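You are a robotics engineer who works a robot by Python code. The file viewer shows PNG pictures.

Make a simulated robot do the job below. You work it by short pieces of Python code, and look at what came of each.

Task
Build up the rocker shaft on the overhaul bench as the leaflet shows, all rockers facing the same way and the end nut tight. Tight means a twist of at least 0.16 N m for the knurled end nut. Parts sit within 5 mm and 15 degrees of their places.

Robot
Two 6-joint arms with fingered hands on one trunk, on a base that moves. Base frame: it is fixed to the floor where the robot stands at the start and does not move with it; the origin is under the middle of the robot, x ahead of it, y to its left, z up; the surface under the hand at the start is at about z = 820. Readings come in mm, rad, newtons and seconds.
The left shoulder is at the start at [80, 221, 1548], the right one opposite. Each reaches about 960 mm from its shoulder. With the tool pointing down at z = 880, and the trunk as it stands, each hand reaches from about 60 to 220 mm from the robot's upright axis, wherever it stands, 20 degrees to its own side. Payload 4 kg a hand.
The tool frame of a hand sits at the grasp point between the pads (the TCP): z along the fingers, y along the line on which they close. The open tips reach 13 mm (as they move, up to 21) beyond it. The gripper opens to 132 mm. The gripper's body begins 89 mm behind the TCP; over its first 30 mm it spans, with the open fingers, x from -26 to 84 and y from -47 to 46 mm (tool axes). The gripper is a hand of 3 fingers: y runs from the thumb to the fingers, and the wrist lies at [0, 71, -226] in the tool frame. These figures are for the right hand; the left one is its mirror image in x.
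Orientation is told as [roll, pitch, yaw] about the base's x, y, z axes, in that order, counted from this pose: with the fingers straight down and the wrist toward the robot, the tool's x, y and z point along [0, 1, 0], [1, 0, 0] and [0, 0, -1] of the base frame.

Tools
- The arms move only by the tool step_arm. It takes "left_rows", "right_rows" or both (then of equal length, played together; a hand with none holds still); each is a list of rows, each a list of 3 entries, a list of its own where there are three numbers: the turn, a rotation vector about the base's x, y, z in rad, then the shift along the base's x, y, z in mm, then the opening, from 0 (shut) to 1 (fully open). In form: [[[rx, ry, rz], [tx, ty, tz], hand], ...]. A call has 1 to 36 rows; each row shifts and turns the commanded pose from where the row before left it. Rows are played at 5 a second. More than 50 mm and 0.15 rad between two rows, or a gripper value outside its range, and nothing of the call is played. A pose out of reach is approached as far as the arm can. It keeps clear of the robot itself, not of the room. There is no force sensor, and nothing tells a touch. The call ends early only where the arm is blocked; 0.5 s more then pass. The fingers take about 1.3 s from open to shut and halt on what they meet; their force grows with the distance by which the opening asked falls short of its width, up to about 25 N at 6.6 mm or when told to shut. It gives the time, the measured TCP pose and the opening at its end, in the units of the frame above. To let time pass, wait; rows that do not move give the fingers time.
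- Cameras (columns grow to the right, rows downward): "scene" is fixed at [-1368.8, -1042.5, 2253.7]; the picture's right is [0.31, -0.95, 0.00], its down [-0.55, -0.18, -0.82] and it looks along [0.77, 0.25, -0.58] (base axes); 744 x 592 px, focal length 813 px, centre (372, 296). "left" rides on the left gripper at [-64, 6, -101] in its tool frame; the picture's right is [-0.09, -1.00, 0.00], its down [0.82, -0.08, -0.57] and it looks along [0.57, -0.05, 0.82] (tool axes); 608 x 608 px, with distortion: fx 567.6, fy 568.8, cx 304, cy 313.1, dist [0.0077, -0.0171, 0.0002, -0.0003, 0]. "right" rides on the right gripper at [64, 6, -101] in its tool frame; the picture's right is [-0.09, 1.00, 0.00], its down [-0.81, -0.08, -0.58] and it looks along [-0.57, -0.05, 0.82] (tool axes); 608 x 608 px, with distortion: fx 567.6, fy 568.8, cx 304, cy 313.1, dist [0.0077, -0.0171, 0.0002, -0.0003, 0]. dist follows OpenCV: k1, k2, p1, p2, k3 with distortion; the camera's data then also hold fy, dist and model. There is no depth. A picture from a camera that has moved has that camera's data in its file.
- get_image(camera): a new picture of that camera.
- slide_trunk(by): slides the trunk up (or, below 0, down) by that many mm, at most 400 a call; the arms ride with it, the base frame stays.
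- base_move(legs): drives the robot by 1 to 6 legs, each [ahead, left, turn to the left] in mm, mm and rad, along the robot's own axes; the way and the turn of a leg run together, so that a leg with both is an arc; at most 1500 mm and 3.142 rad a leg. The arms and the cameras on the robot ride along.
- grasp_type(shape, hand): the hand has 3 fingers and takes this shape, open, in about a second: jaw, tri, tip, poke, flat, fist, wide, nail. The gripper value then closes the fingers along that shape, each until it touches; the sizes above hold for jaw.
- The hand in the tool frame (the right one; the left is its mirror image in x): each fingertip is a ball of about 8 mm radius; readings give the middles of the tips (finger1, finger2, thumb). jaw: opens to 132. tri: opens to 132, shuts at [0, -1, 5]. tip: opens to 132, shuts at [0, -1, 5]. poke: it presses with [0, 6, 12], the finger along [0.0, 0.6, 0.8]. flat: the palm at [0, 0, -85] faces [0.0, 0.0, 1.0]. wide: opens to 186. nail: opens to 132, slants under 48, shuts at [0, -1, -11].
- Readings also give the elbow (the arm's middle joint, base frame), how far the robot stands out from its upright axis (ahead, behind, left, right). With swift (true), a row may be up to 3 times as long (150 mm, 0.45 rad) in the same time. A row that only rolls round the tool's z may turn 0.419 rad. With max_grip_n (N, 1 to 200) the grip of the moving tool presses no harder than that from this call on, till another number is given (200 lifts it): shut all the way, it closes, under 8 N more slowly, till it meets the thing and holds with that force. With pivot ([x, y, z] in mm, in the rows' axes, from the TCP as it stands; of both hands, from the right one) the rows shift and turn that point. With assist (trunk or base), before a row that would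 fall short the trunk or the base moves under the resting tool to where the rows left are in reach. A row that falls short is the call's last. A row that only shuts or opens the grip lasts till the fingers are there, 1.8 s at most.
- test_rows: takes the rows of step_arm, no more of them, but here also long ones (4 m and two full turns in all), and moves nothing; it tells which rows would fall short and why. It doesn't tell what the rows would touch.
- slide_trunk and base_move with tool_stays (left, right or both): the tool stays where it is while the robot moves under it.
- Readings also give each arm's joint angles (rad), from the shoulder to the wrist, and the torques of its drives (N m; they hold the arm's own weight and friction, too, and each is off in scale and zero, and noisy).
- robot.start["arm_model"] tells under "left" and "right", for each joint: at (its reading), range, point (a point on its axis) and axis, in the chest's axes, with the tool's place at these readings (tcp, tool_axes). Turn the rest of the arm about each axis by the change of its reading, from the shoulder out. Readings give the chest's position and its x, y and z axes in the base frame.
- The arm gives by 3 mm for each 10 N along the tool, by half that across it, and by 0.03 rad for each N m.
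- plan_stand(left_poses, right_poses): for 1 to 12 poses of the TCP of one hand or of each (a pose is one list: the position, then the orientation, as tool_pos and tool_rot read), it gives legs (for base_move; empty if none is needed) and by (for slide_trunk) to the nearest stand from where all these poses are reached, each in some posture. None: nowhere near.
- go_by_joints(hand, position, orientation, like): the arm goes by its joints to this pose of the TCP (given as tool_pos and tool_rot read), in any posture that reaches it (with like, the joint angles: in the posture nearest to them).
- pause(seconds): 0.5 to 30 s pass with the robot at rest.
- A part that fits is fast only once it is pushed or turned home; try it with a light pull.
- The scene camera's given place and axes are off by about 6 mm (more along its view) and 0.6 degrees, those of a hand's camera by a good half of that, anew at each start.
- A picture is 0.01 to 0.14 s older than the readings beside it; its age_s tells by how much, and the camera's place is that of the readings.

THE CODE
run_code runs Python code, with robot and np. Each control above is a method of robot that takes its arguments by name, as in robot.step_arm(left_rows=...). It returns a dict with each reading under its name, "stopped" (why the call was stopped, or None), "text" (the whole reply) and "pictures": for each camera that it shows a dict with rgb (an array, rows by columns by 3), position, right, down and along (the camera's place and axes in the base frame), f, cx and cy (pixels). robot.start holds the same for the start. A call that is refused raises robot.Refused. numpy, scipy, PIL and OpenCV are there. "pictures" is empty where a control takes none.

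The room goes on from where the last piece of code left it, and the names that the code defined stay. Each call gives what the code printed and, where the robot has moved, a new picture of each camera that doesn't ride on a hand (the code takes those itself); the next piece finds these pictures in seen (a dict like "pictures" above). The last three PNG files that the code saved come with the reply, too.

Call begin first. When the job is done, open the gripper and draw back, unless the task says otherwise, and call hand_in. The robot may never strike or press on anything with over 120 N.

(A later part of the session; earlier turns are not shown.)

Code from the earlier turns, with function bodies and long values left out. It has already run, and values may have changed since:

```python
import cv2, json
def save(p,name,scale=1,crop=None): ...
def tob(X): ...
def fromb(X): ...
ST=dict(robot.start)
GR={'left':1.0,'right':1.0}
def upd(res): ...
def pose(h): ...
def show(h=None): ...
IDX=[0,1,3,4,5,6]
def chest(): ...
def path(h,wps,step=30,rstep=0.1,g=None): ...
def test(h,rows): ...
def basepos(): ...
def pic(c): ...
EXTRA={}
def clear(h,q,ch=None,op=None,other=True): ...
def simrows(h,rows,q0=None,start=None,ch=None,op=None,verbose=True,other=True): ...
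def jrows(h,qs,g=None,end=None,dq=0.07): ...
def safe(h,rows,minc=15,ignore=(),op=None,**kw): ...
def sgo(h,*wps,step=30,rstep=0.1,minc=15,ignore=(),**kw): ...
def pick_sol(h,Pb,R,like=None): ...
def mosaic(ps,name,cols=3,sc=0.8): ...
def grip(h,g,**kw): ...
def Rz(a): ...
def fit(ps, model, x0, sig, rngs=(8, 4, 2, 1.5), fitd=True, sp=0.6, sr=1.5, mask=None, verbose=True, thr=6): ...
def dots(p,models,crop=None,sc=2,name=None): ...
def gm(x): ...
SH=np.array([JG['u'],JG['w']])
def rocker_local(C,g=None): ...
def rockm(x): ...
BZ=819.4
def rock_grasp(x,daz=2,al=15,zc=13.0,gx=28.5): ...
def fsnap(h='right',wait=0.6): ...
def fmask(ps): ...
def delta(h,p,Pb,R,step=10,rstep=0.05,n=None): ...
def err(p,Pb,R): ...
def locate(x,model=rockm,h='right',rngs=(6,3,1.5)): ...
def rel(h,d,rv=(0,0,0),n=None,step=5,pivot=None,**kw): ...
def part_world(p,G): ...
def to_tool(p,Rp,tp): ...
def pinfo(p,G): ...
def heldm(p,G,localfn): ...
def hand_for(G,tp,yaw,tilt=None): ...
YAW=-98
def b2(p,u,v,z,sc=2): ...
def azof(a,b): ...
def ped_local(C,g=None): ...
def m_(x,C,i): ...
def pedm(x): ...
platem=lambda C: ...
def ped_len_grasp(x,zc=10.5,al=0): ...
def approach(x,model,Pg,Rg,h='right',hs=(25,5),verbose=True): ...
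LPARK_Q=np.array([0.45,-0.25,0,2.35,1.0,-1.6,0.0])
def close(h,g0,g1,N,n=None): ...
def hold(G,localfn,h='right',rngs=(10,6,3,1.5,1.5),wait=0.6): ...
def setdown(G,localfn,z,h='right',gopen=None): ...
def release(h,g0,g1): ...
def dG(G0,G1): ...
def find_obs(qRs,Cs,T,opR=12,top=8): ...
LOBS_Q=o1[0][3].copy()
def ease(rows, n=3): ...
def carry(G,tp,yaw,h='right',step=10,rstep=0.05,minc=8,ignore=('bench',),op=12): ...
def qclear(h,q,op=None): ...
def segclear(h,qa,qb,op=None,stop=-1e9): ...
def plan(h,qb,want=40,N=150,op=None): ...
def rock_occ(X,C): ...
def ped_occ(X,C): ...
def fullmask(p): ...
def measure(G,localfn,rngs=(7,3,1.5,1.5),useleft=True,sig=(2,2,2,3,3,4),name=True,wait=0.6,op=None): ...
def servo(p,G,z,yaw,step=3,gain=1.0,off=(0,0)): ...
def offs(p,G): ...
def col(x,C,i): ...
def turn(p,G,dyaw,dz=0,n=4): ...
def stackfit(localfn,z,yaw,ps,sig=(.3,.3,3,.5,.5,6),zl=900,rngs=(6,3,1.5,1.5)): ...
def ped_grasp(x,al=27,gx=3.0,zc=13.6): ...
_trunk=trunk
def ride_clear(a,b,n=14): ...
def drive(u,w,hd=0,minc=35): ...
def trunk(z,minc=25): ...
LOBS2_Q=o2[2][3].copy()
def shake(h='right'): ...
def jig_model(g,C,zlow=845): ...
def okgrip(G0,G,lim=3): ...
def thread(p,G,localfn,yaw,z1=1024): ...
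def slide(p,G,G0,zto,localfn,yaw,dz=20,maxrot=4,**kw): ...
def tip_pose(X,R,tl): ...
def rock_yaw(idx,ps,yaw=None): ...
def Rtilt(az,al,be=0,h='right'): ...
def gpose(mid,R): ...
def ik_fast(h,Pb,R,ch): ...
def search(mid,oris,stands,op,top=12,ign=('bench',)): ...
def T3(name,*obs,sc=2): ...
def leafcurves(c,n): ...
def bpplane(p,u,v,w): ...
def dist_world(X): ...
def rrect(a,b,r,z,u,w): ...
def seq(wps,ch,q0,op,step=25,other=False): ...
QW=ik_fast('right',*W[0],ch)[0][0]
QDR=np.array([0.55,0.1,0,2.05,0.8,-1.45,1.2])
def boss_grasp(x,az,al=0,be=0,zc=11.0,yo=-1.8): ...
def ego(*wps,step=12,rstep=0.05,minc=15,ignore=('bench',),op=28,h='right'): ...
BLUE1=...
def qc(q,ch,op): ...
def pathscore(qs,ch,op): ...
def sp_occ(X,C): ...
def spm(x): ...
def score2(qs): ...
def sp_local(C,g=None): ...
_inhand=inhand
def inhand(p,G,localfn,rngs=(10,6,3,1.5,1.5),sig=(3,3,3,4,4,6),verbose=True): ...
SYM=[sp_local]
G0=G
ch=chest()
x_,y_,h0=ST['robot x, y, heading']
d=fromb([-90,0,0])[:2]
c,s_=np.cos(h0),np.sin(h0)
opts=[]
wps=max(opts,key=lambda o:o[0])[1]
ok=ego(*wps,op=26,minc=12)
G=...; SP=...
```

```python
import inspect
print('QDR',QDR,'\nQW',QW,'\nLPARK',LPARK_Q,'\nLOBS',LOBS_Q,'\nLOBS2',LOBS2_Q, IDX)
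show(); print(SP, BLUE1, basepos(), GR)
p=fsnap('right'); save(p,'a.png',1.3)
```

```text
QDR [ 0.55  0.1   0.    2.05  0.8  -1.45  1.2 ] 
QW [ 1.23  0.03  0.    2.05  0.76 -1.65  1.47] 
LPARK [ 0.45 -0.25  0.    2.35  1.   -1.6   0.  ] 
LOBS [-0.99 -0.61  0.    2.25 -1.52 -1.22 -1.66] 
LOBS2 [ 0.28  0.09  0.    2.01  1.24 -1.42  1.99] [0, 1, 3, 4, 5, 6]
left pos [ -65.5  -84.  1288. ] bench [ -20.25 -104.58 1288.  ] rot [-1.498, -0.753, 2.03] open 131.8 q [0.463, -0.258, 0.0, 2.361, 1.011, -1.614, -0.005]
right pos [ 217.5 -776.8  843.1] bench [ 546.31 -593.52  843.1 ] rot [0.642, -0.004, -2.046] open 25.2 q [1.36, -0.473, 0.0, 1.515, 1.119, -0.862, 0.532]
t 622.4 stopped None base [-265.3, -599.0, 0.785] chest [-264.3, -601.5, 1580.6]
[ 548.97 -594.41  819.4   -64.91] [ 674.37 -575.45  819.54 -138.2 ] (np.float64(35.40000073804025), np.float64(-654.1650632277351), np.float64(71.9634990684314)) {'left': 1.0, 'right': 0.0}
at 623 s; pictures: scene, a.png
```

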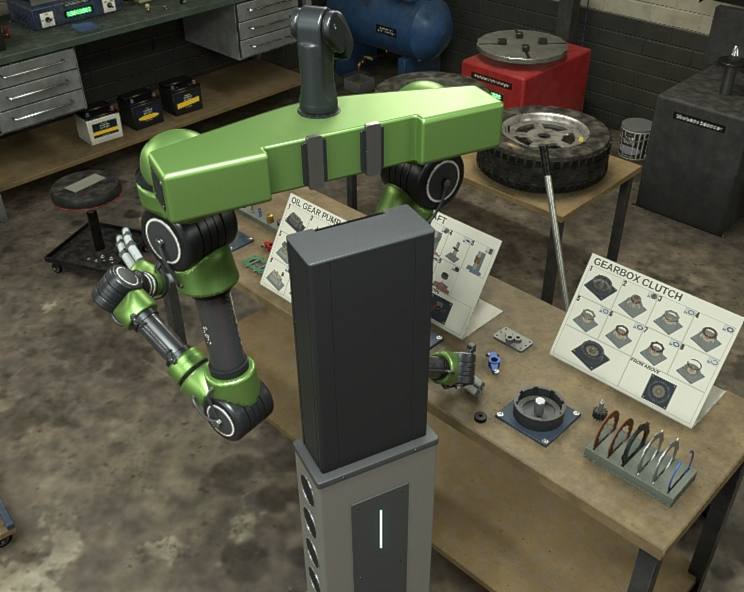

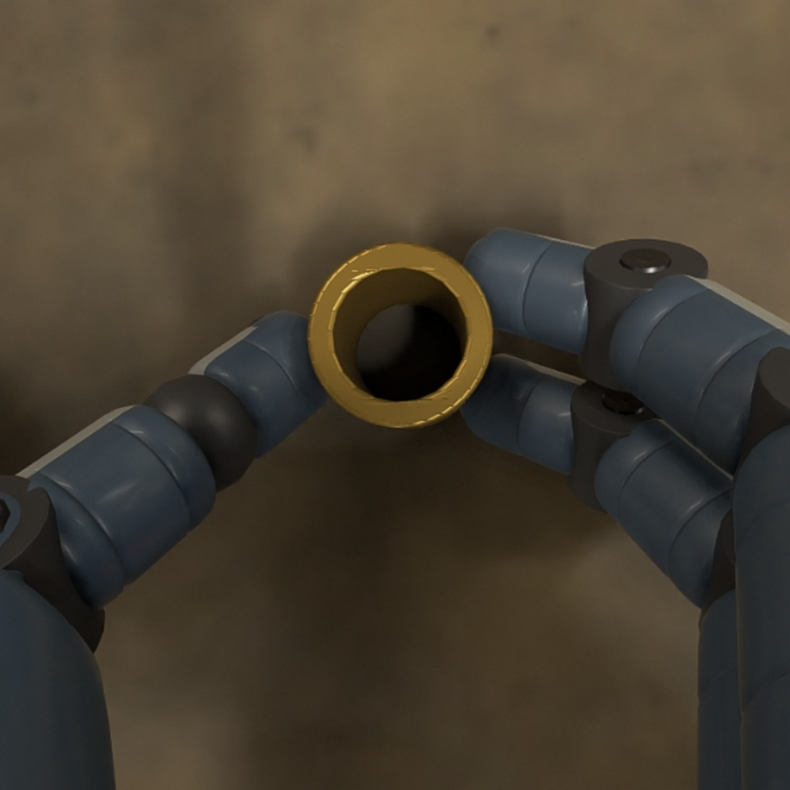

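```python
rel('right',[0,0,-1.2],n=2)
release('right',0.2,0.36)
p=fsnap('right'); save(p,'b.png',1.0)
safe('right',ease(path('right',[(tob(pose('right')[0])+[0,0,55],None)],8,0.05)),5,('bench',),op=48)
p=fsnap('right')
x=fit([p],lambda x_,C,i:spm(x_)(C),np.array([SP[0],SP[1],819.4,0.]),[5,5,.01,.01],rngs=(8,4,2,1.5),mask=fmask([p]))
SP=x; dots(p,[spm(x)],sc=1.3,name='a.png'); show('right')
```

```text
right n 11 q [ 1.34 -0.55  1.74  1.01 -0.91  0.71] err 0.0 mar 0.53 jump 0.03 {'bench': 3, 'ped1': 17, 'nut': 23, 'clutch': 59}
fit n 106 med px 0.16 x [ 548.11 -594.38  819.4    -0.  ] sd [0.6  0.6  0.01 0.01]
right pos [ 216.3 -777.1  896.7] bench [ 545.38 -594.33  896.7 ] rot [0.643, -0.004, -2.048] open 48.0 q [1.36, -0.55, 0.0, 1.737, 1.016, -0.932, 0.695]
t 629.7 stopped None base [-265.3, -599.0, 0.785] chest [-264.5, -601.4, 1580.6]
at 630 s; pictures: scene, b.png, a.png
```

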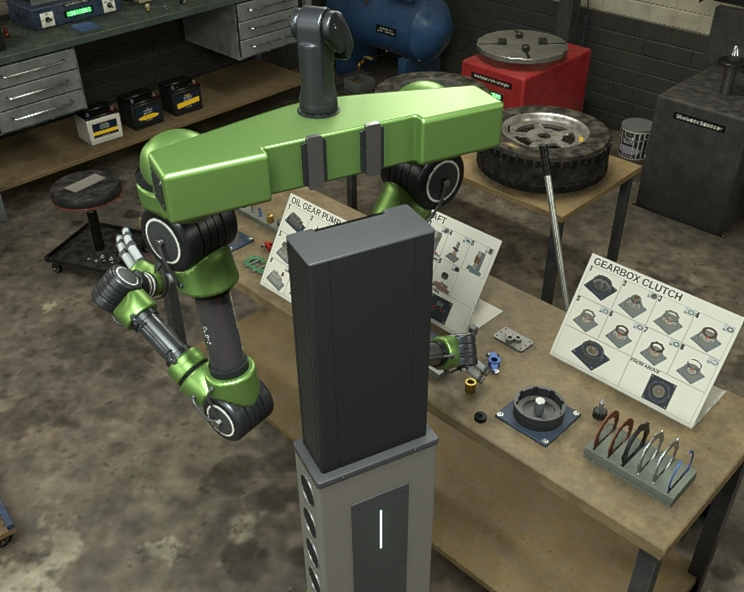

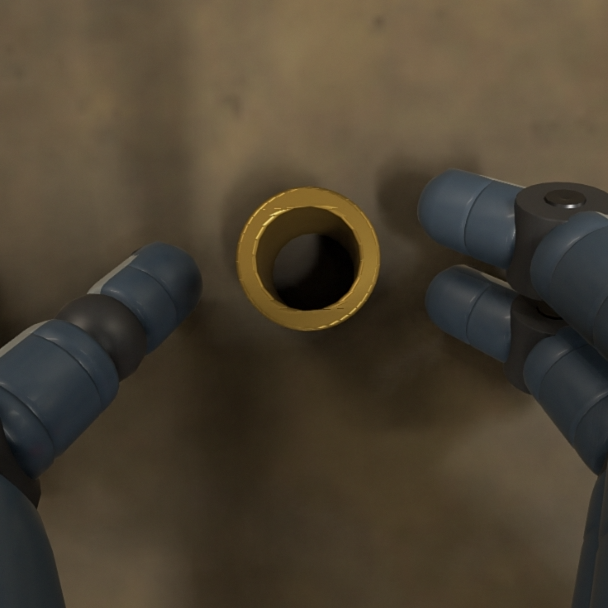

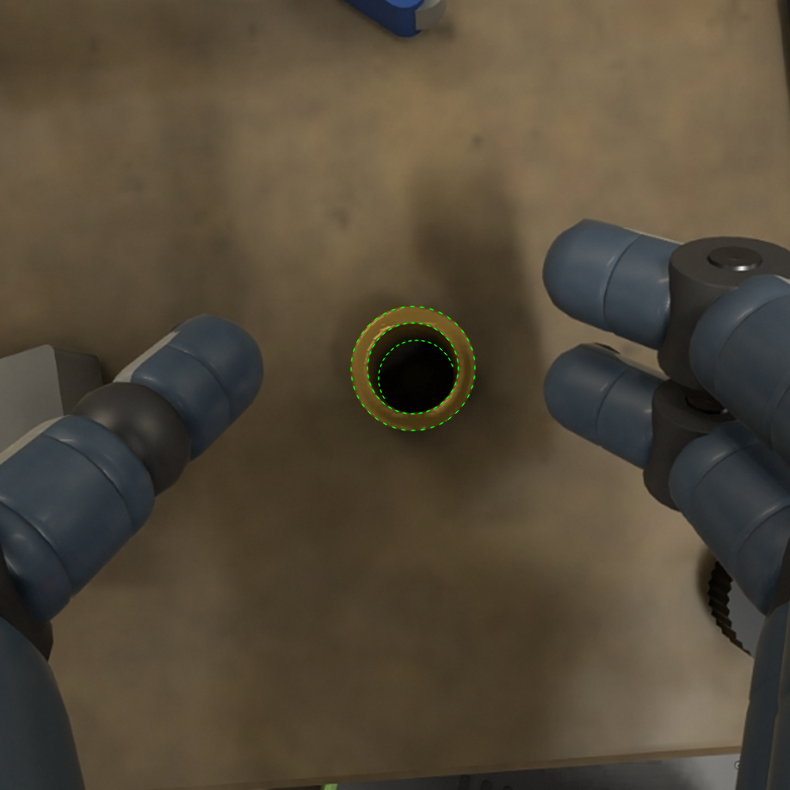

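```python
EXTRA['spacer']=((548,-594.4),15,854)
ok=sgo('right',(tob(pose('right')[0])+[0,0,120],None),minc=15,ignore=('spacer',))
if ok:
    ok=safe('right',jrows('right',plan('right',QDR)),25)
show('right')
if ok:
    b=list(basepos())+[ST['chest position'][2]]
    for tgt in ([35,-654,0],[60,-409,0]):
        D=ride_clear(b,tgt+[b[3]]); print({k:round(v) for k,v in D.items() if v<100}); b=tgt+[b[3]]
```

```text
right n 4 q [ 1.34 -0.65  2.16  0.85 -1.11  1.01] err 0.0 mar 0.41 jump 0.12 {'spacer': 56}
plan clearance 83 via 0
right n 13 q [ 0.55  0.1   2.05  0.8  -1.45  1.2 ] err 0.0 mar 0.42 jump 0.07 {}
right pos [ 453.1 -484.5 1223.4] bench [ 623.62 -226.14 1223.4 ] rot [0.914, -0.069, -1.139] open 48.0 q [0.555, 0.089, 0.0, 2.066, 0.806, -1.457, 1.199]
t 634.3 stopped None base [-265.3, -599.0, 0.785] chest [-263.9, -601.0, 1580.3]
{}
{}
at 634 s; pictures: scene
```

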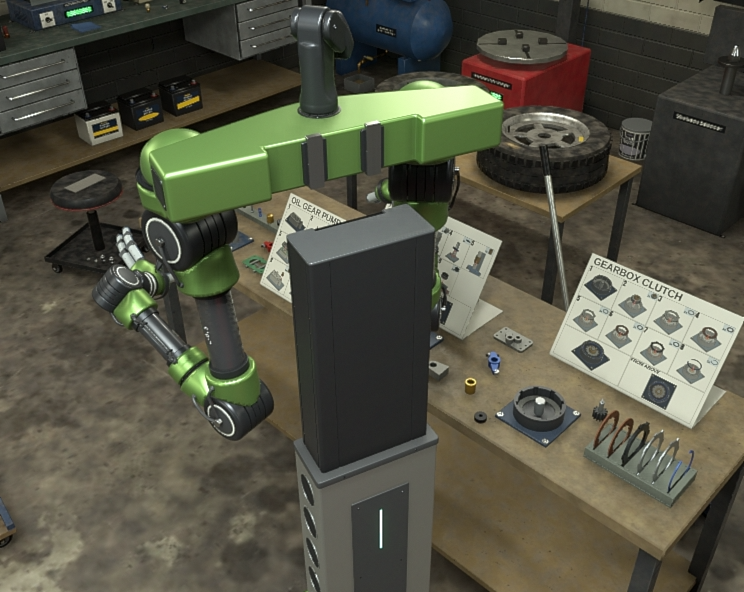

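```python
drive(35,-654,0); drive(112,-409,0); trunk(1495)
del EXTRA['blue1']
Pg,Rg=rock_grasp(BLUE1,daz=2,al=11,zc=10.7,gx=26.5)
print(Pg)
q=pick_sol('right',Pg+[0,0,110],Rg); print(q)
print({k:round(v) for k,v in clear('right',q,op=36).items() if v<80})
_=seq([(Pg+[0,0,110],Rg),(Pg,Rg)],chest(),q,36)
print({k:round(v) for k,v in clear('left',LOBS_Q).items() if v<120})
```

```text
{}
base [  34.8 -658.4    1.7] None
{}
base [ 120.1 -411.3    0.2] None
chest [-82.2, -419.0, 1494.4] None
[ 653.73 -593.41  834.65]
[-0.15  0.02  0.    1.8  -0.48 -1.28 -2.1 ]
{}
right n 5 q [-0.15  0.03  1.47 -0.55 -1.   -1.93] err 0.0 mar 0.78 jump 0.07 {'bench': -1, 'spacer': 36, 'clutch': 56, 'ped1': 57}
{'gp': 72, 'shaft': 111}
at 642 s; pictures: scene
```

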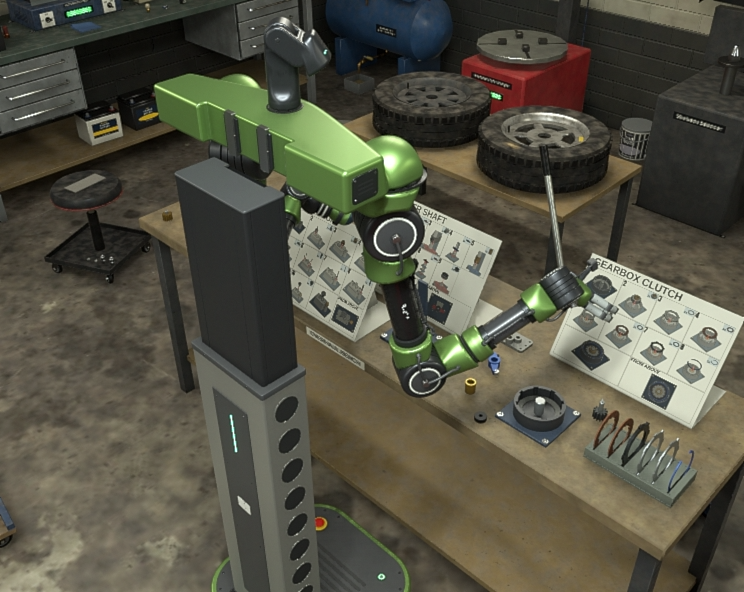

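```python
grip('right',0.27)
ok=safe('right',jrows('right',plan('right',q),end=(Pg+[0,0,110],Rg)),25)
ok2=safe('left',jrows('left',plan('left',LOBS_Q)),25)
show()
p=fsnap('right')
x=fit([p],lambda x_,C,i:rockm(x_)(C),np.array(BLUE1),[4,4,.01,4],rngs=(12,6,3,1.5),mask=fmask([p]))
l=pic('left')
mosaic([dots(p,[rockm(x)],sc=1.2),cv2.resize(np.asarray(l['rgb']).astype('uint8'),None,fx=1.2,fy=1.2)],'a.png',2,1)
```

```text
plan clearance 98 via 0
right n 49 q [-0.15  0.02  1.8  -0.48 -1.28 -2.1 ] err 0.0 mar 0.50 jump 0.07 {}
plan clearance 43 via 1
left n 40 q [-0.99 -0.61  2.25 -1.52 -1.22 -1.66] err 0.0 mar 0.11 jump 0.07 {'gp': 43}
left pos [ 310.1 -468.9 1054.8] bench [ 489.11 -277.13 1054.8 ] rot [-0.005, 0.854, 2.892] open 131.8 q [-1.025, -0.614, 0.0, 2.244, -1.534, -1.253, -1.642]
right pos [ 313.8 -824.6  945. ] bench [ 653.82 -592.42  945.  ] rot [-0.189, -0.004, 1.862] open 36.4 q [-0.161, 0.012, 0.0, 1.808, -0.483, -1.285, -2.093]
t 663.5 stopped None base [-79.6, -421.0, -0.468] chest [-82.9, -419.7, 1493.6]
fit n 144 med px 0.10 x [ 674.13 -574.83  819.54 -138.18] sd [0.61 0.61 0.01 0.11]
at 664 s; pictures: scene, a.png
```

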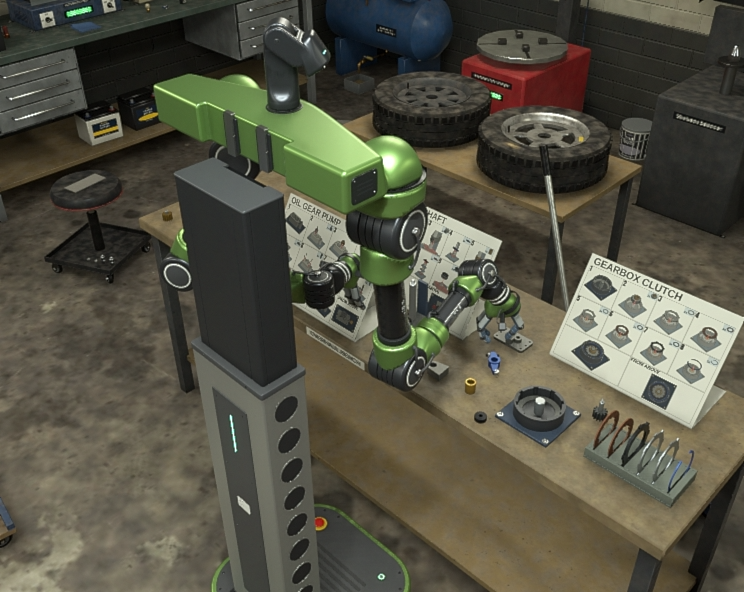

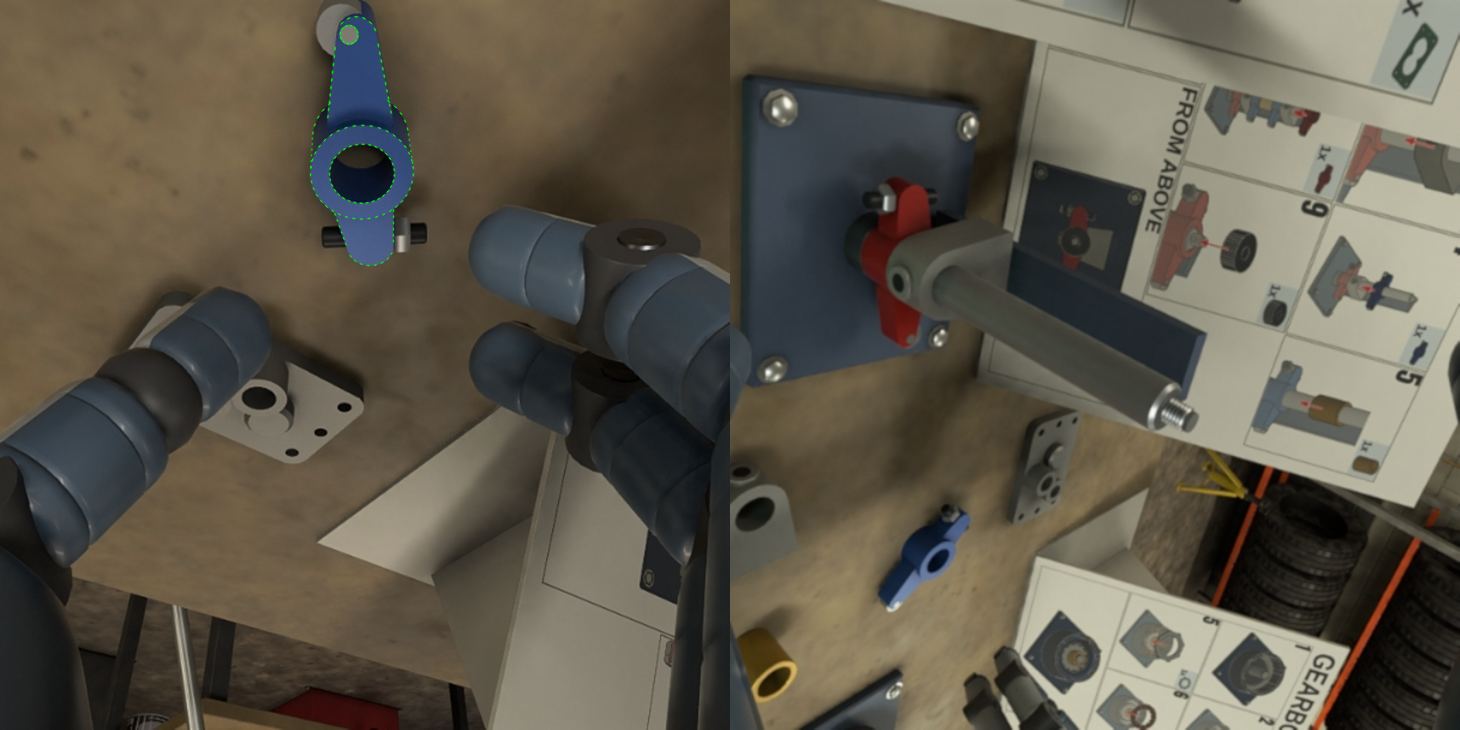

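```python
BLUE1=x.copy()
Pg,Rg=rock_grasp(x,daz=2,al=11,zc=10.7,gx=26.5)
ok=sgo('right',(Pg+[0,0,60],Rg),(Pg+[0,0,25],Rg),step=15,ignore=('bench',))
if ok:
    p=approach(x,rockm,Pg,Rg,hs=(25,5))
    G=to_tool(p,Rz(np.radians(x[3])),x[:3])
    print('tips',np.round((p['tips']-G[1])@G[0],1).tolist())
    dots(p,[rockm(x)],sc=1.3,name='a.png')
```

```text
right n 7 q [-0.16  0.02  1.56 -0.53 -1.07 -1.97] err 0.0 mar 0.75 jump 0.04 {'bench': 24, 'spacer': 45}
d [ 0.38  0.42 -0.7   0.15 -0.49  0.49] err (array([-0.49,  0.38, -5.22]), array([-0.04,  0.35,  0.16]))
d [ 0.54  0.61 -0.3   0.44  0.21 -0.54] err (array([-0.8 , -0.38, -1.34]), array([-0.38, -0.12,  0.13]))
tips [[38.2, -25.5, 9.1], [13.9, -25.9, 13.9], [25.3, 26.9, 12.2]]
at 670 s; pictures: scene, a.png
```

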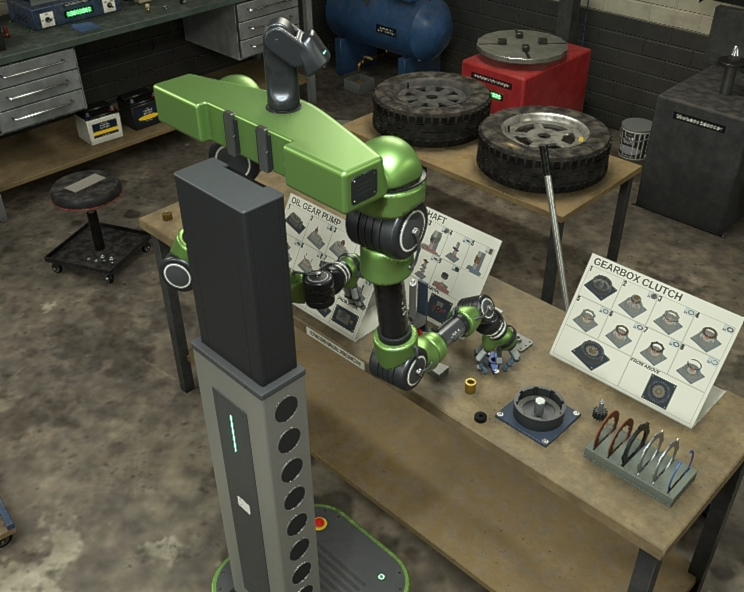

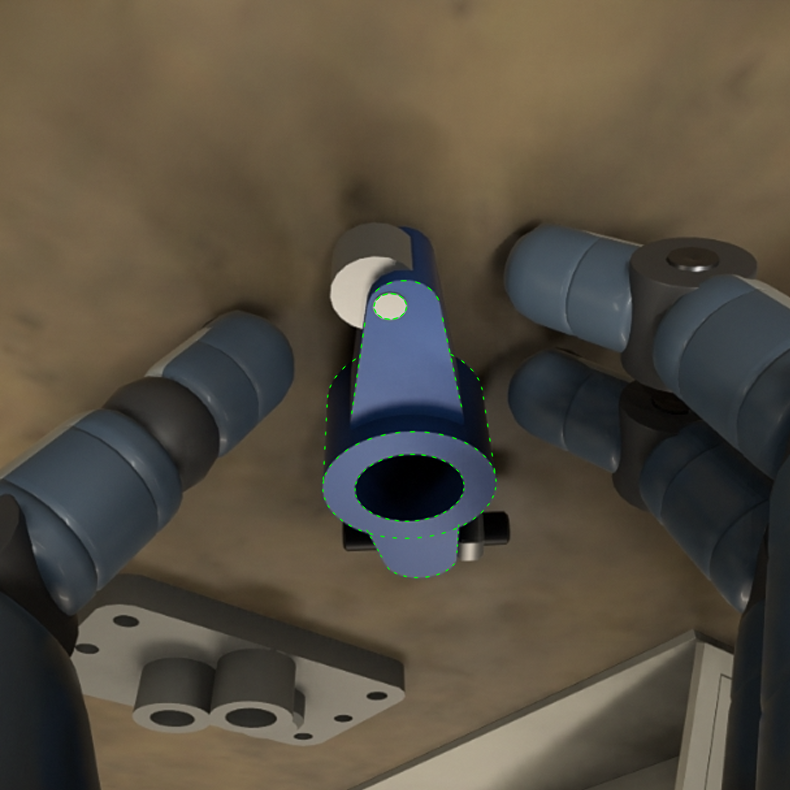

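```python
rel('right',[-0.3,-0.1,-0.7],n=1)
p=locate(x); G=to_tool(p,Rz(np.radians(x[3])),x[:3]); print('tips',np.round((p['tips']-G[1])@G[0],1).tolist())
close('right',0.27,0.06,18)
p,G=hold(G,rocker_local); G0=G
rel('right',[0,0,10],n=5)
p,G=hold(G,rocker_local); print(dG(G0,G))
dots(p,[heldm(p,G,rocker_local)],sc=1.3,name='a.png')
```

```text
tips [[38.3, -25.2, 8.8], [13.8, -26.1, 13.9], [25.3, 26.7, 12.2]]
part at [ 674.1  -574.01  820.89] yaw -139.4 tilt(u,w) [-0.99  1.11] | n 120 open 18.9 tips [[39.2, -12.2, 8.7], [15.8, -15.3, 13.9], [26.9, 13.1, 11.8]]
part at [ 674.88 -576.28  829.38] yaw -139.3 tilt(u,w) [0.09 2.06] | n 122 open 17.0 tips [[39.3, -12.8, 8.8], [16.0, -15.2, 14.0], [27.1, 12.5, 12.2]]
in-hand change: rot [-0.09 -1.49  0.18] deg, shift [ 0.14  0.46 -1.14]
at 676 s; pictures: scene, a.png
```

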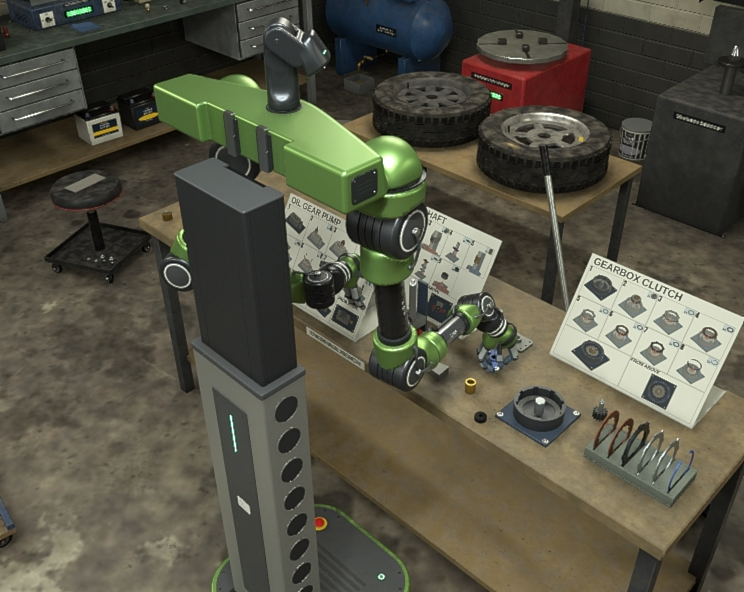

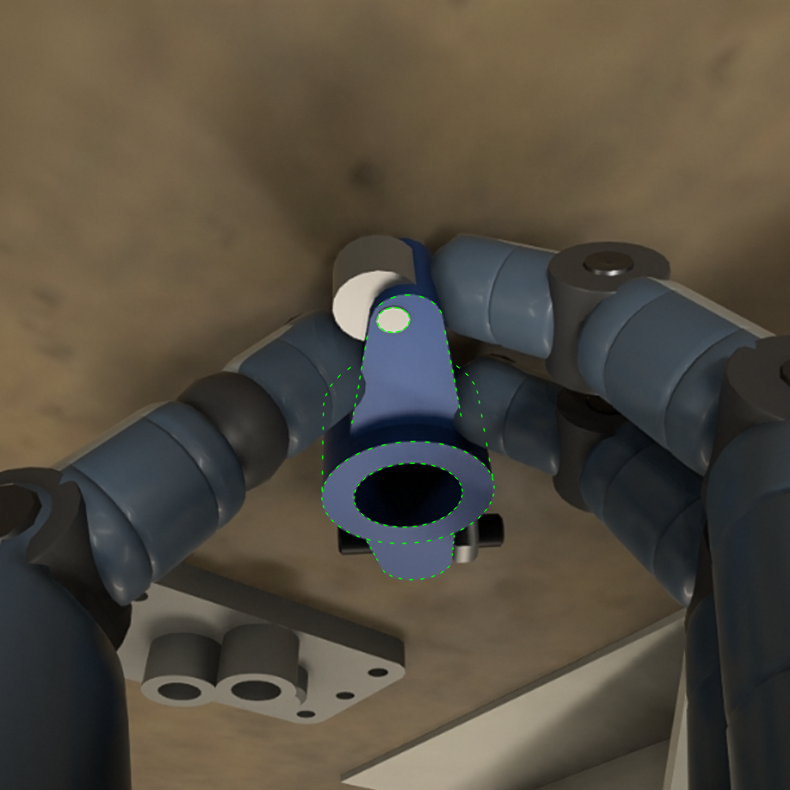

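```python
G0=G
for tp_,yw in [([665,-545,845],-125),([640,-490,870],-104),([625,-470,940],-100),([615,-440,1040],-98)]:
    ok=carry(G,tp_,yw)
    if not ok: break
    p,G=hold(G,rocker_local); print(dG(G0,G))
    if not okgrip(G0,G): print('grip changed'); break
dots(p,[heldm(p,G,rocker_local)],sc=1.3,name='a.png')
```

```text
right n 10 q [-0.15  0.    1.58 -0.34 -0.96 -2.24] err 0.1 mar 0.76 jump 0.05 {'bench': 11, 'spacer': 42}
part at [ 664.04 -544.56  844.1 ] yaw -125.2 tilt(u,w) [0.32 0.26] | n 127 open 17.0 tips [[39.4, -12.8, 8.9], [16.1, -15.2, 14.1], [27.2, 12.5, 12.3]]
in-hand change: rot [ 0.02 -0.04 -0.04] deg, shift [-0.07  0.02 -0.09]
right n 12 q [-0.21 -0.01  1.67 -0.11 -0.97 -2.63] err 0.1 mar 0.37 jump 0.05 {'bench': 26, 'spacer': 48, 'ped1': 49}
part at [ 638.98 -488.19  868.26] yaw -103.7 tilt(u,w) [-0.1   0.01] | n 120 open 17.0 tips [[39.3, -12.8, 8.8], [16.1, -15.2, 14.0], [27.1, 12.5, 12.2]]
in-hand change: rot [ 0.02 -0.17  0.03] deg, shift [ 0.01  0.01 -0.08]
right n 12 q [-0.25 -0.02  1.88 -0.07 -1.17 -2.68] err 0.0 mar 0.32 jump 0.03 {'ped1': 49, 'bench': 51}
part at [ 624.52 -470.44  939.94] yaw -100.2 tilt(u,w) [0.18 0.11] | n 120 open 17.0 tips [[39.4, -12.9, 8.9], [16.2, -15.2, 14.2], [27.3, 12.5, 12.3]]
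in-hand change: rot [ 0.09 -0.2   0.03] deg, shift [-0.11  0.05 -0.2 ]
right n 15 q [-0.33  0.07  2.08 -0.09 -1.47 -2.66] err 0.0 mar 0.33 jump 0.03 {}
part at [ 615.64 -440.9  1038.73] yaw -97.7 tilt(u,w) [1.07 0.48] | n 118 open 16.7 tips [[39.3, -12.1, 9.3], [15.4, -15.3, 13.8], [27.2, 13.2, 12.5]]
in-hand change: rot [-1.04 -0.68  0.07] deg, shift [ 0.09  0.26 -0.41]
at 690 s; pictures: scene, a.png
```

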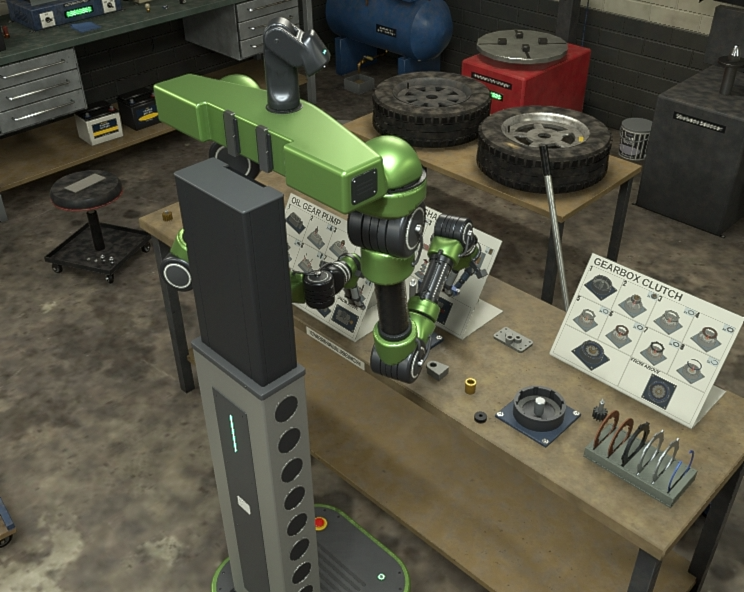

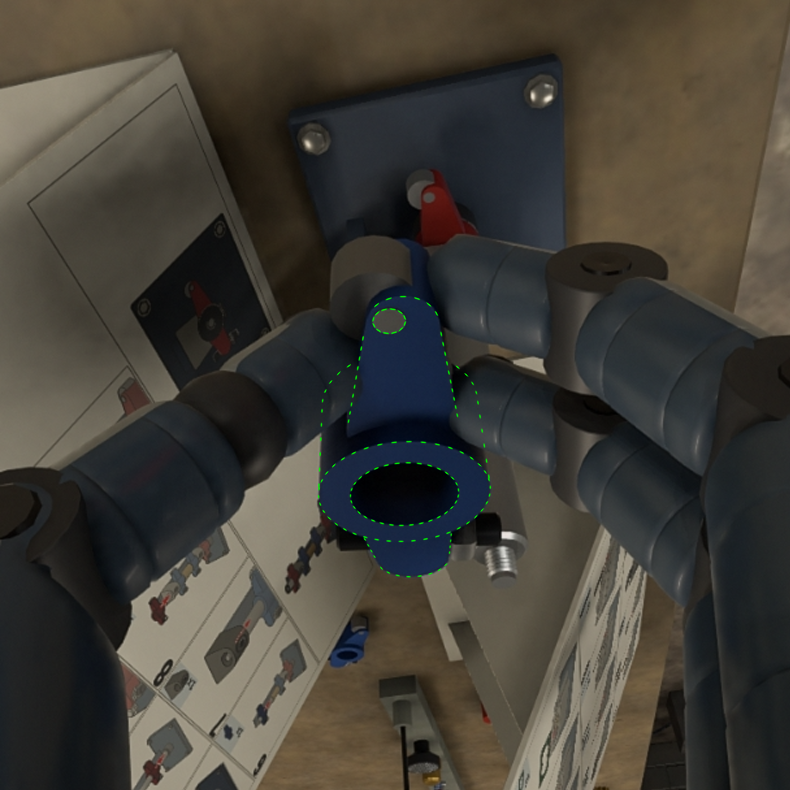

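```python
G0=G
ok=carry(G,[SH[0],SH[1],1038],YAW,step=8)
p,G=measure(G,rocker_local); print(dG(G0,G), ST['right_opening'])
```

```text
right n 17 q [-0.59  0.13  2.   -0.26 -1.46 -2.44] err 0.1 mar 0.34 jump 0.02 {'shaft': 22, 'post': 49}
off shaft [-0.81  0.61] z 1037.22 yaw -98.1 tilt [-0.03 -0.57] | n [177, 232] tips [[39.2, -12.1, 9.3], [15.2, -15.3, 13.6], [27.1, 13.2, 12.3]]
in-hand change: rot [0.24 0.27 0.04] deg, shift [0.1  0.04 0.27] 16.5
at 695 s; pictures: scene, a.png
```

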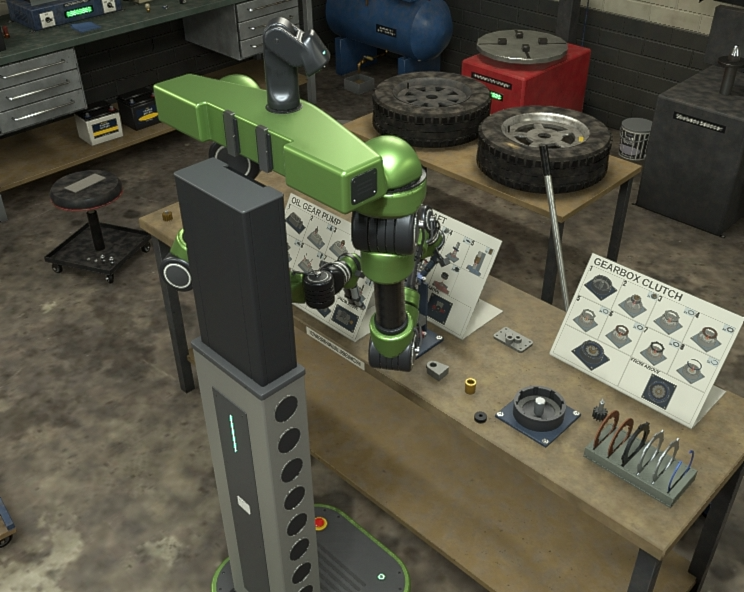

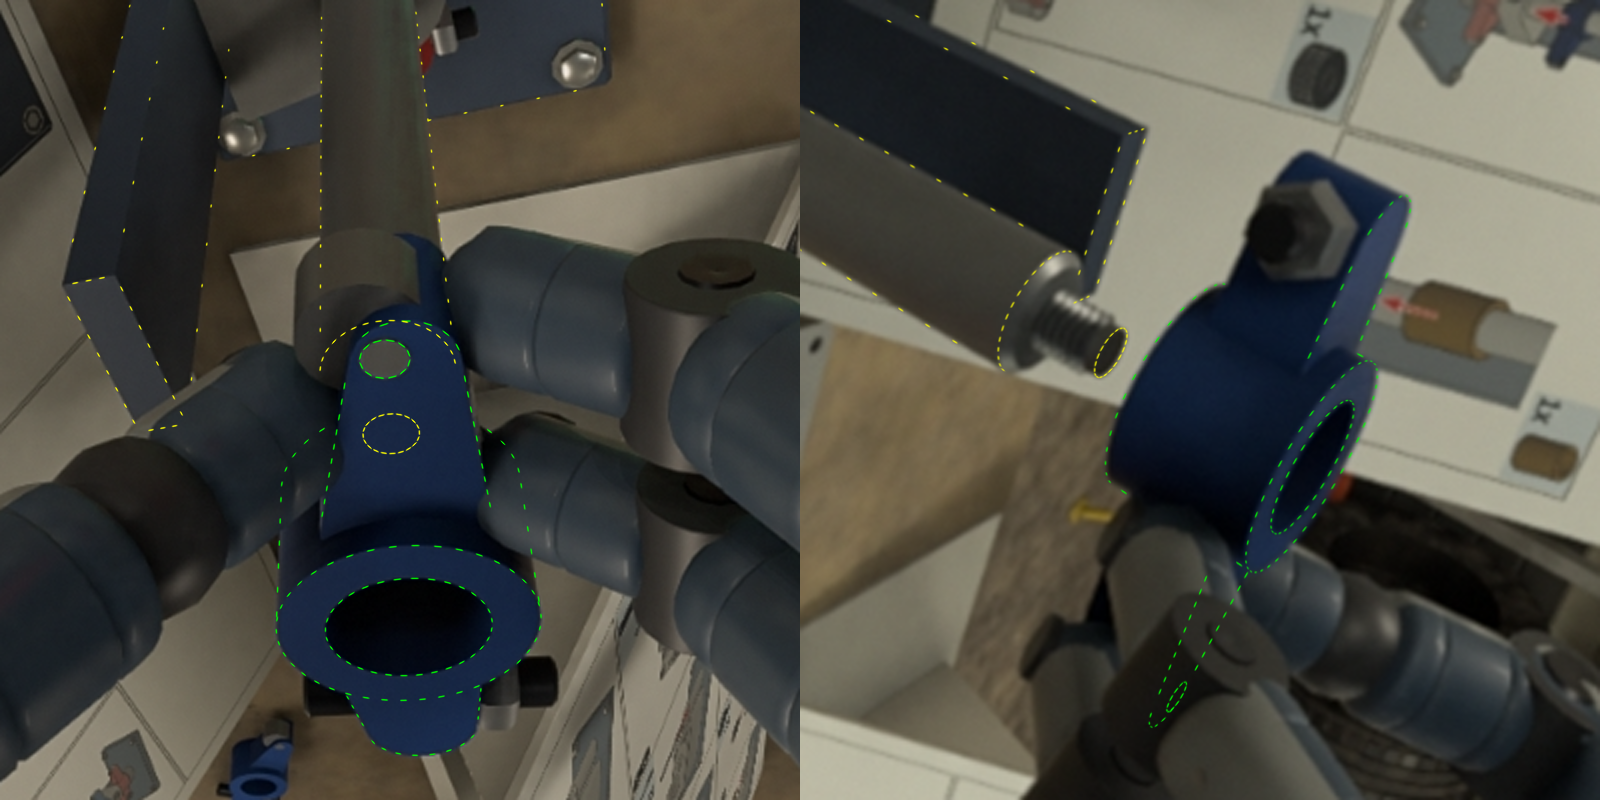

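```python
p,G,G0,ok=thread(p,G,rocker_local,YAW); print(ok)
```

```text
off shaft [ 0.82 -0.4 ] z 1023.91 yaw -98.1 tilt [-0.25 -0.07] | n [167, 207] tips [[39.1, -12.1, 9.2], [15.2, -15.3, 13.6], [27.0, 13.2, 12.3]]
off shaft [ 0.18 -1.21] z 1017.93 yaw -98.1 tilt [0.12 0.3 ] | n [153, 184] tips [[39.2, -12.1, 9.3], [15.3, -15.3, 13.6], [27.1, 13.2, 12.3]]
off shaft [-0.08 -0.48] z 1017.59 yaw -98.1 tilt [0.11 0.3 ] | n [153, 180] tips [[39.1, -12.1, 9.3], [15.2, -15.3, 13.6], [27.0, 13.2, 12.3]]
off shaft [0.28 0.41] z 1013.46 yaw -98.1 tilt [0.16 0.19] | n [153, 180] tips [[39.1, -12.1, 9.3], [15.2, -15.3, 13.6], [27.0, 13.2, 12.3]]
in-hand change: rot [-0.05  0.1   0.  ] deg, shift [-0.03 -0.02  0.05]
off shaft [ 0.01 -0.07] z 1006.02 yaw -98.5 tilt [-0.29  0.22] | n [154, 174] tips [[39.2, -12.0, 9.3], [15.3, -15.3, 13.6], [27.2, 13.3, 13.0]]
in-hand change: rot [ 0.39  0.13 -0.37] deg, shift [0.04 0.19 0.11]
True
at 703 s; pictures: scene, a.png
```

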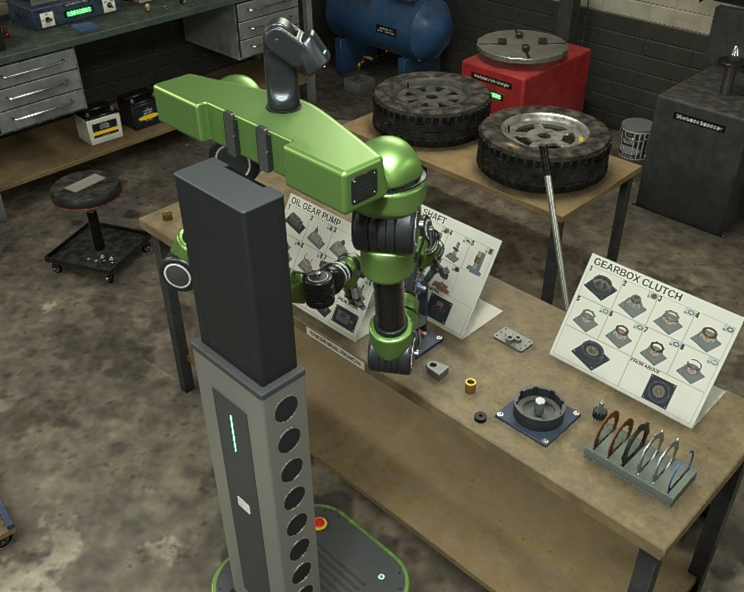

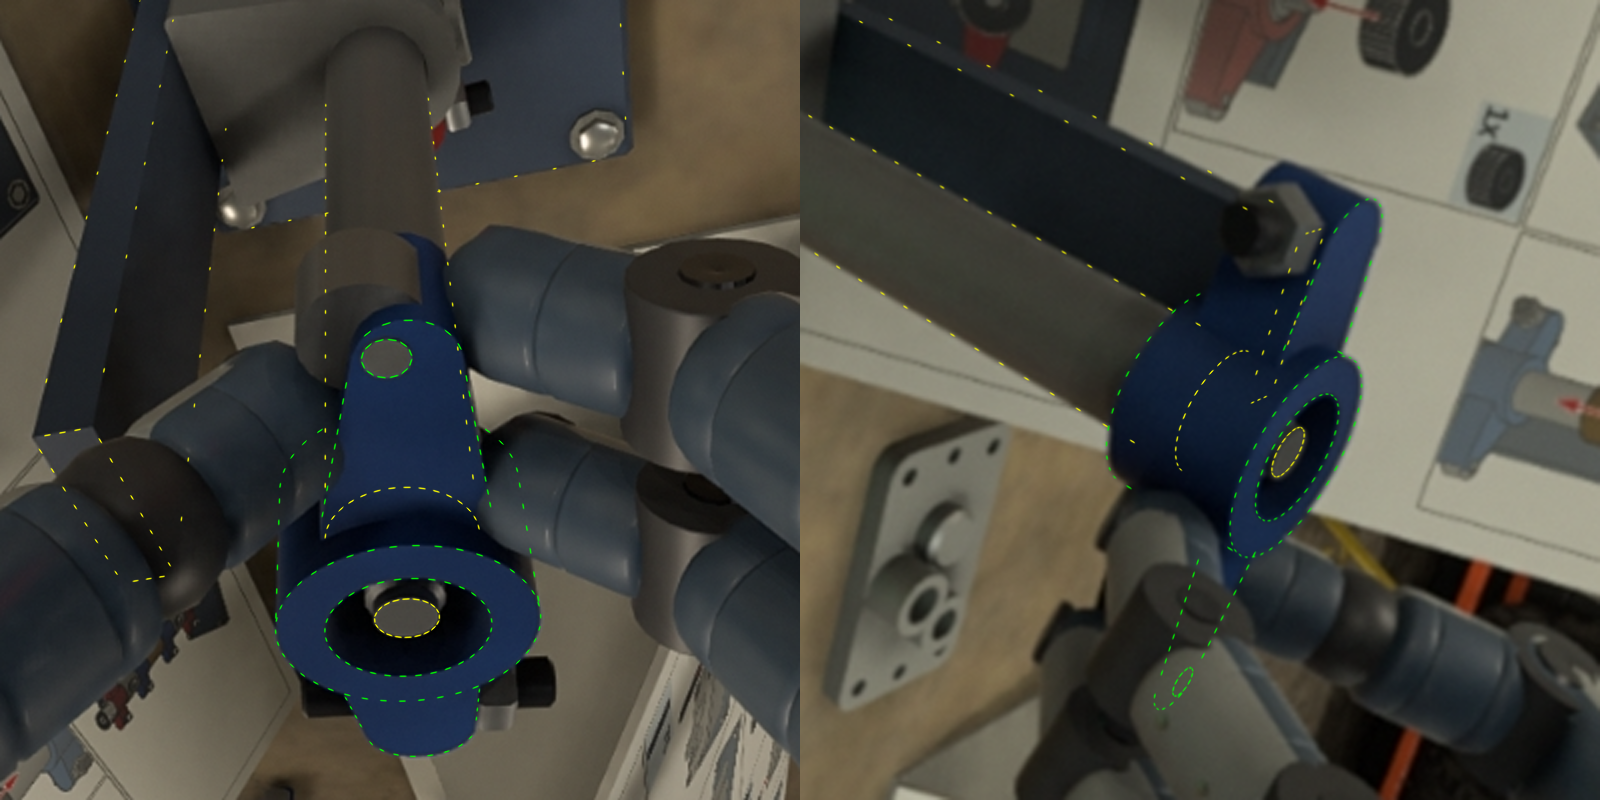

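```python
_=simrows('right',path('right',[(tob(pose('right')[0])+[0,0,-114],None)],10),op=17)
p,G,ok=slide(p,G,G0,990,rocker_local,YAW,dz=8)
if ok: p,G,ok=slide(p,G,G0,906,rocker_local,YAW,dz=21)
print(ok, {k:round(v,1) for k,v in clear('right',np.array(ST['right_joint angles'])).items() if v<50})
```

```text
right n 12 q [-0.59  0.05  1.66 -0.31 -1.07 -2.32] err 0.0 mar 0.59 jump 0.03 {'stack': 0, 'shaft': 5, 'post': 8, 'jig': 60}
off shaft [-0.06 -0.  ] z 997.78 yaw -98.5 tilt [-0.14  0.13] | n [164, 186] tips [[39.3, -12.0, 9.5], [15.4, -15.3, 13.7], [27.3, 13.3, 13.2]]
    in-hand change: rot [ 0.21  0.22 -0.3 ] deg, shift [-0.1   0.11  0.02]
off shaft [-0.13  0.01] z 990.81 yaw -98.7 tilt [-0.2   0.07] | n [164, 192] tips [[39.4, -12.0, 9.5], [15.5, -15.4, 13.8], [27.4, 13.2, 13.2]]
    in-hand change: rot [ 0.27  0.26 -0.5 ] deg, shift [-0.21  0.28 -0.02]
off shaft [-0.04  0.  ] z 970.22 yaw -98.8 tilt [-0.1   0.18] | n [145, 176] tips [[39.3, -12.0, 9.4], [15.4, -15.4, 13.7], [27.2, 13.2, 13.1]]
    in-hand change: rot [ 0.17  0.13 -0.6 ] deg, shift [-0.02  0.29  0.03]
off shaft [-0.   -0.07] z 948.42 yaw -98.8 tilt [-0.17  0.34] | n [133, 181] tips [[39.3, -12.0, 9.3], [15.4, -15.4, 13.7], [27.3, 13.2, 13.1]]
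    in-hand change: rot [ 0.28  0.   -0.55] deg, shift [-0.07  0.32  0.02]
off shaft [ 0.19 -0.14] z 928.32 yaw -97.9 tilt [-0.34  0.69] | n [107, 188] tips [[39.6, -12.2, 9.6], [15.7, -15.3, 14.1], [27.9, 13.2, 13.3]]
    in-hand change: rot [ 0.54 -0.22  0.18] deg, shift [-0.49  0.05 -0.37]
off shaft [-0.18  0.1 ] z 906.87 yaw -99.0 tilt [0.06 0.19] | n [100, 183] tips [[39.8, -12.0, 9.7], [15.9, -15.5, 13.9], [27.6, 13.2, 13.4]]
    in-hand change: rot [ 0.18  0.23 -0.72] deg, shift [-0.52  0.43 -0.18]
True {'shaft': 8.2, 'post': 9.8, 'stack': 12.3}
at 715 s; pictures: scene, a.png
```

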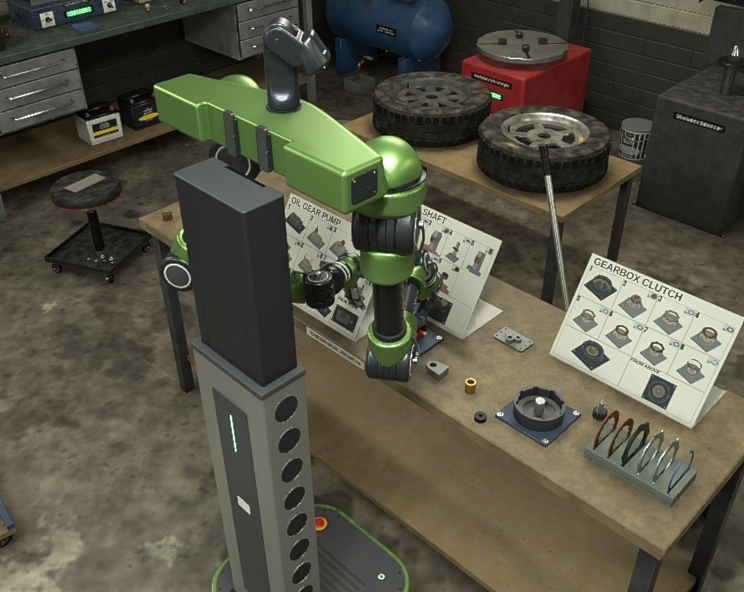

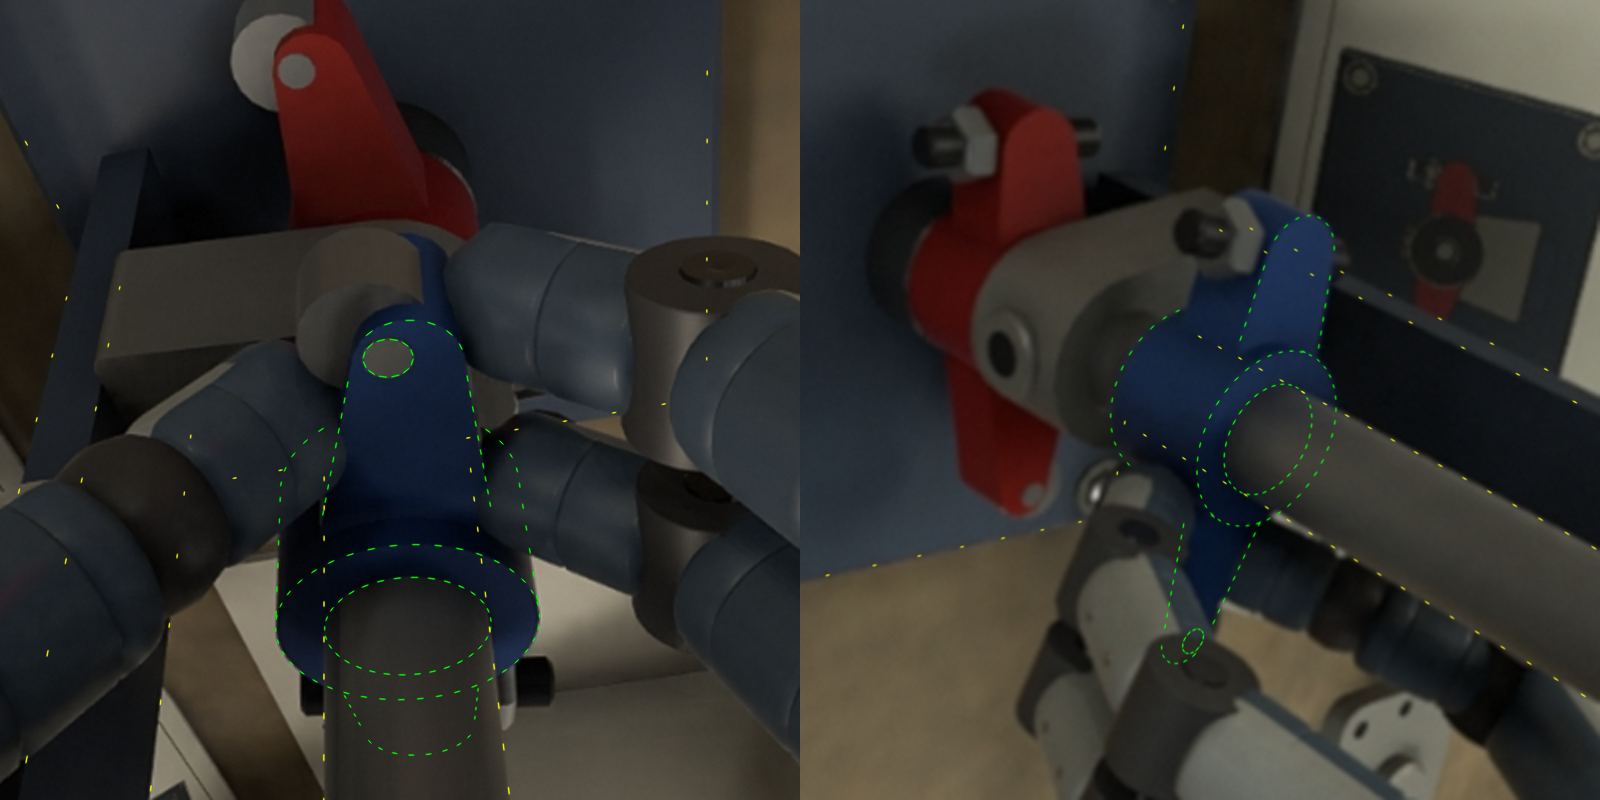

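```python
for yw in (-92,-89,-87):
    Pt,Rt=hand_for(G,[SH[0],SH[1],892],yw); q_=pick_sol('right',Pt,Rt)
    print(yw,[{k:round(v,1) for k,v in clear('right',q_,op=o_).items() if v<15} for o_ in (17,28,34)])
turn(p,G,9,dz=-8,n=5)
p,G=measure(G,rocker_local,rngs=(4,2,1.5)); print(dG(G0,G))
o,z,t=offs(p,G)
rel('right',[0,0,892.0-z],n=3)
p,G=measure(G,rocker_local,rngs=(4,2,1.5)); print(dG(G0,G))
print({k:round(v,1) for k,v in clear('right',np.array(ST['right_joint angles'])).items() if v<50})
```

```text
-92 [{'shaft': 6.4, 'post': 4.3, 'stack': -0.4}, {'shaft': 10.9, 'post': 2.5, 'stack': -0.1}, {'shaft': 13.5, 'post': 2.3, 'stack': 1.0}]
-89 [{'shaft': 6.4, 'post': 2.1, 'stack': -0.4}, {'shaft': 10.9, 'post': 0.5, 'stack': -0.3}, {'shaft': 13.5, 'post': 0.2, 'stack': 0.2}]
-87 [{'shaft': 6.4, 'post': 0.7, 'stack': -0.4}, {'shaft': 10.9, 'post': -0.9, 'stack': -0.3}, {'shaft': 13.5, 'post': -1.2, 'stack': -0.2}]
off shaft [0.03 0.16] z 898.97 yaw -88.8 tilt [-0.38  0.34] | n [89, 210] tips [[39.3, -12.0, 9.4], [15.4, -15.3, 13.8], [26.6, 13.2, 12.5]]
in-hand change: rot [ 0.29 -0.2  -0.09] deg, shift [-0.11  0.   -0.17]
off shaft [-0.12  0.44] z 892.57 yaw -88.9 tilt [-0.14 -0.03] | n [95, 222] tips [[39.8, -12.0, 9.7], [15.8, -15.3, 14.0], [27.0, 13.2, 12.9]]
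in-hand change: rot [ 0.1   0.11 -0.16] deg, shift [-0.6  -0.02 -0.38]
{'shaft': 7.0, 'post': 2.2, 'stack': -1.9}
at 718 s; pictures: scene, a.png
```

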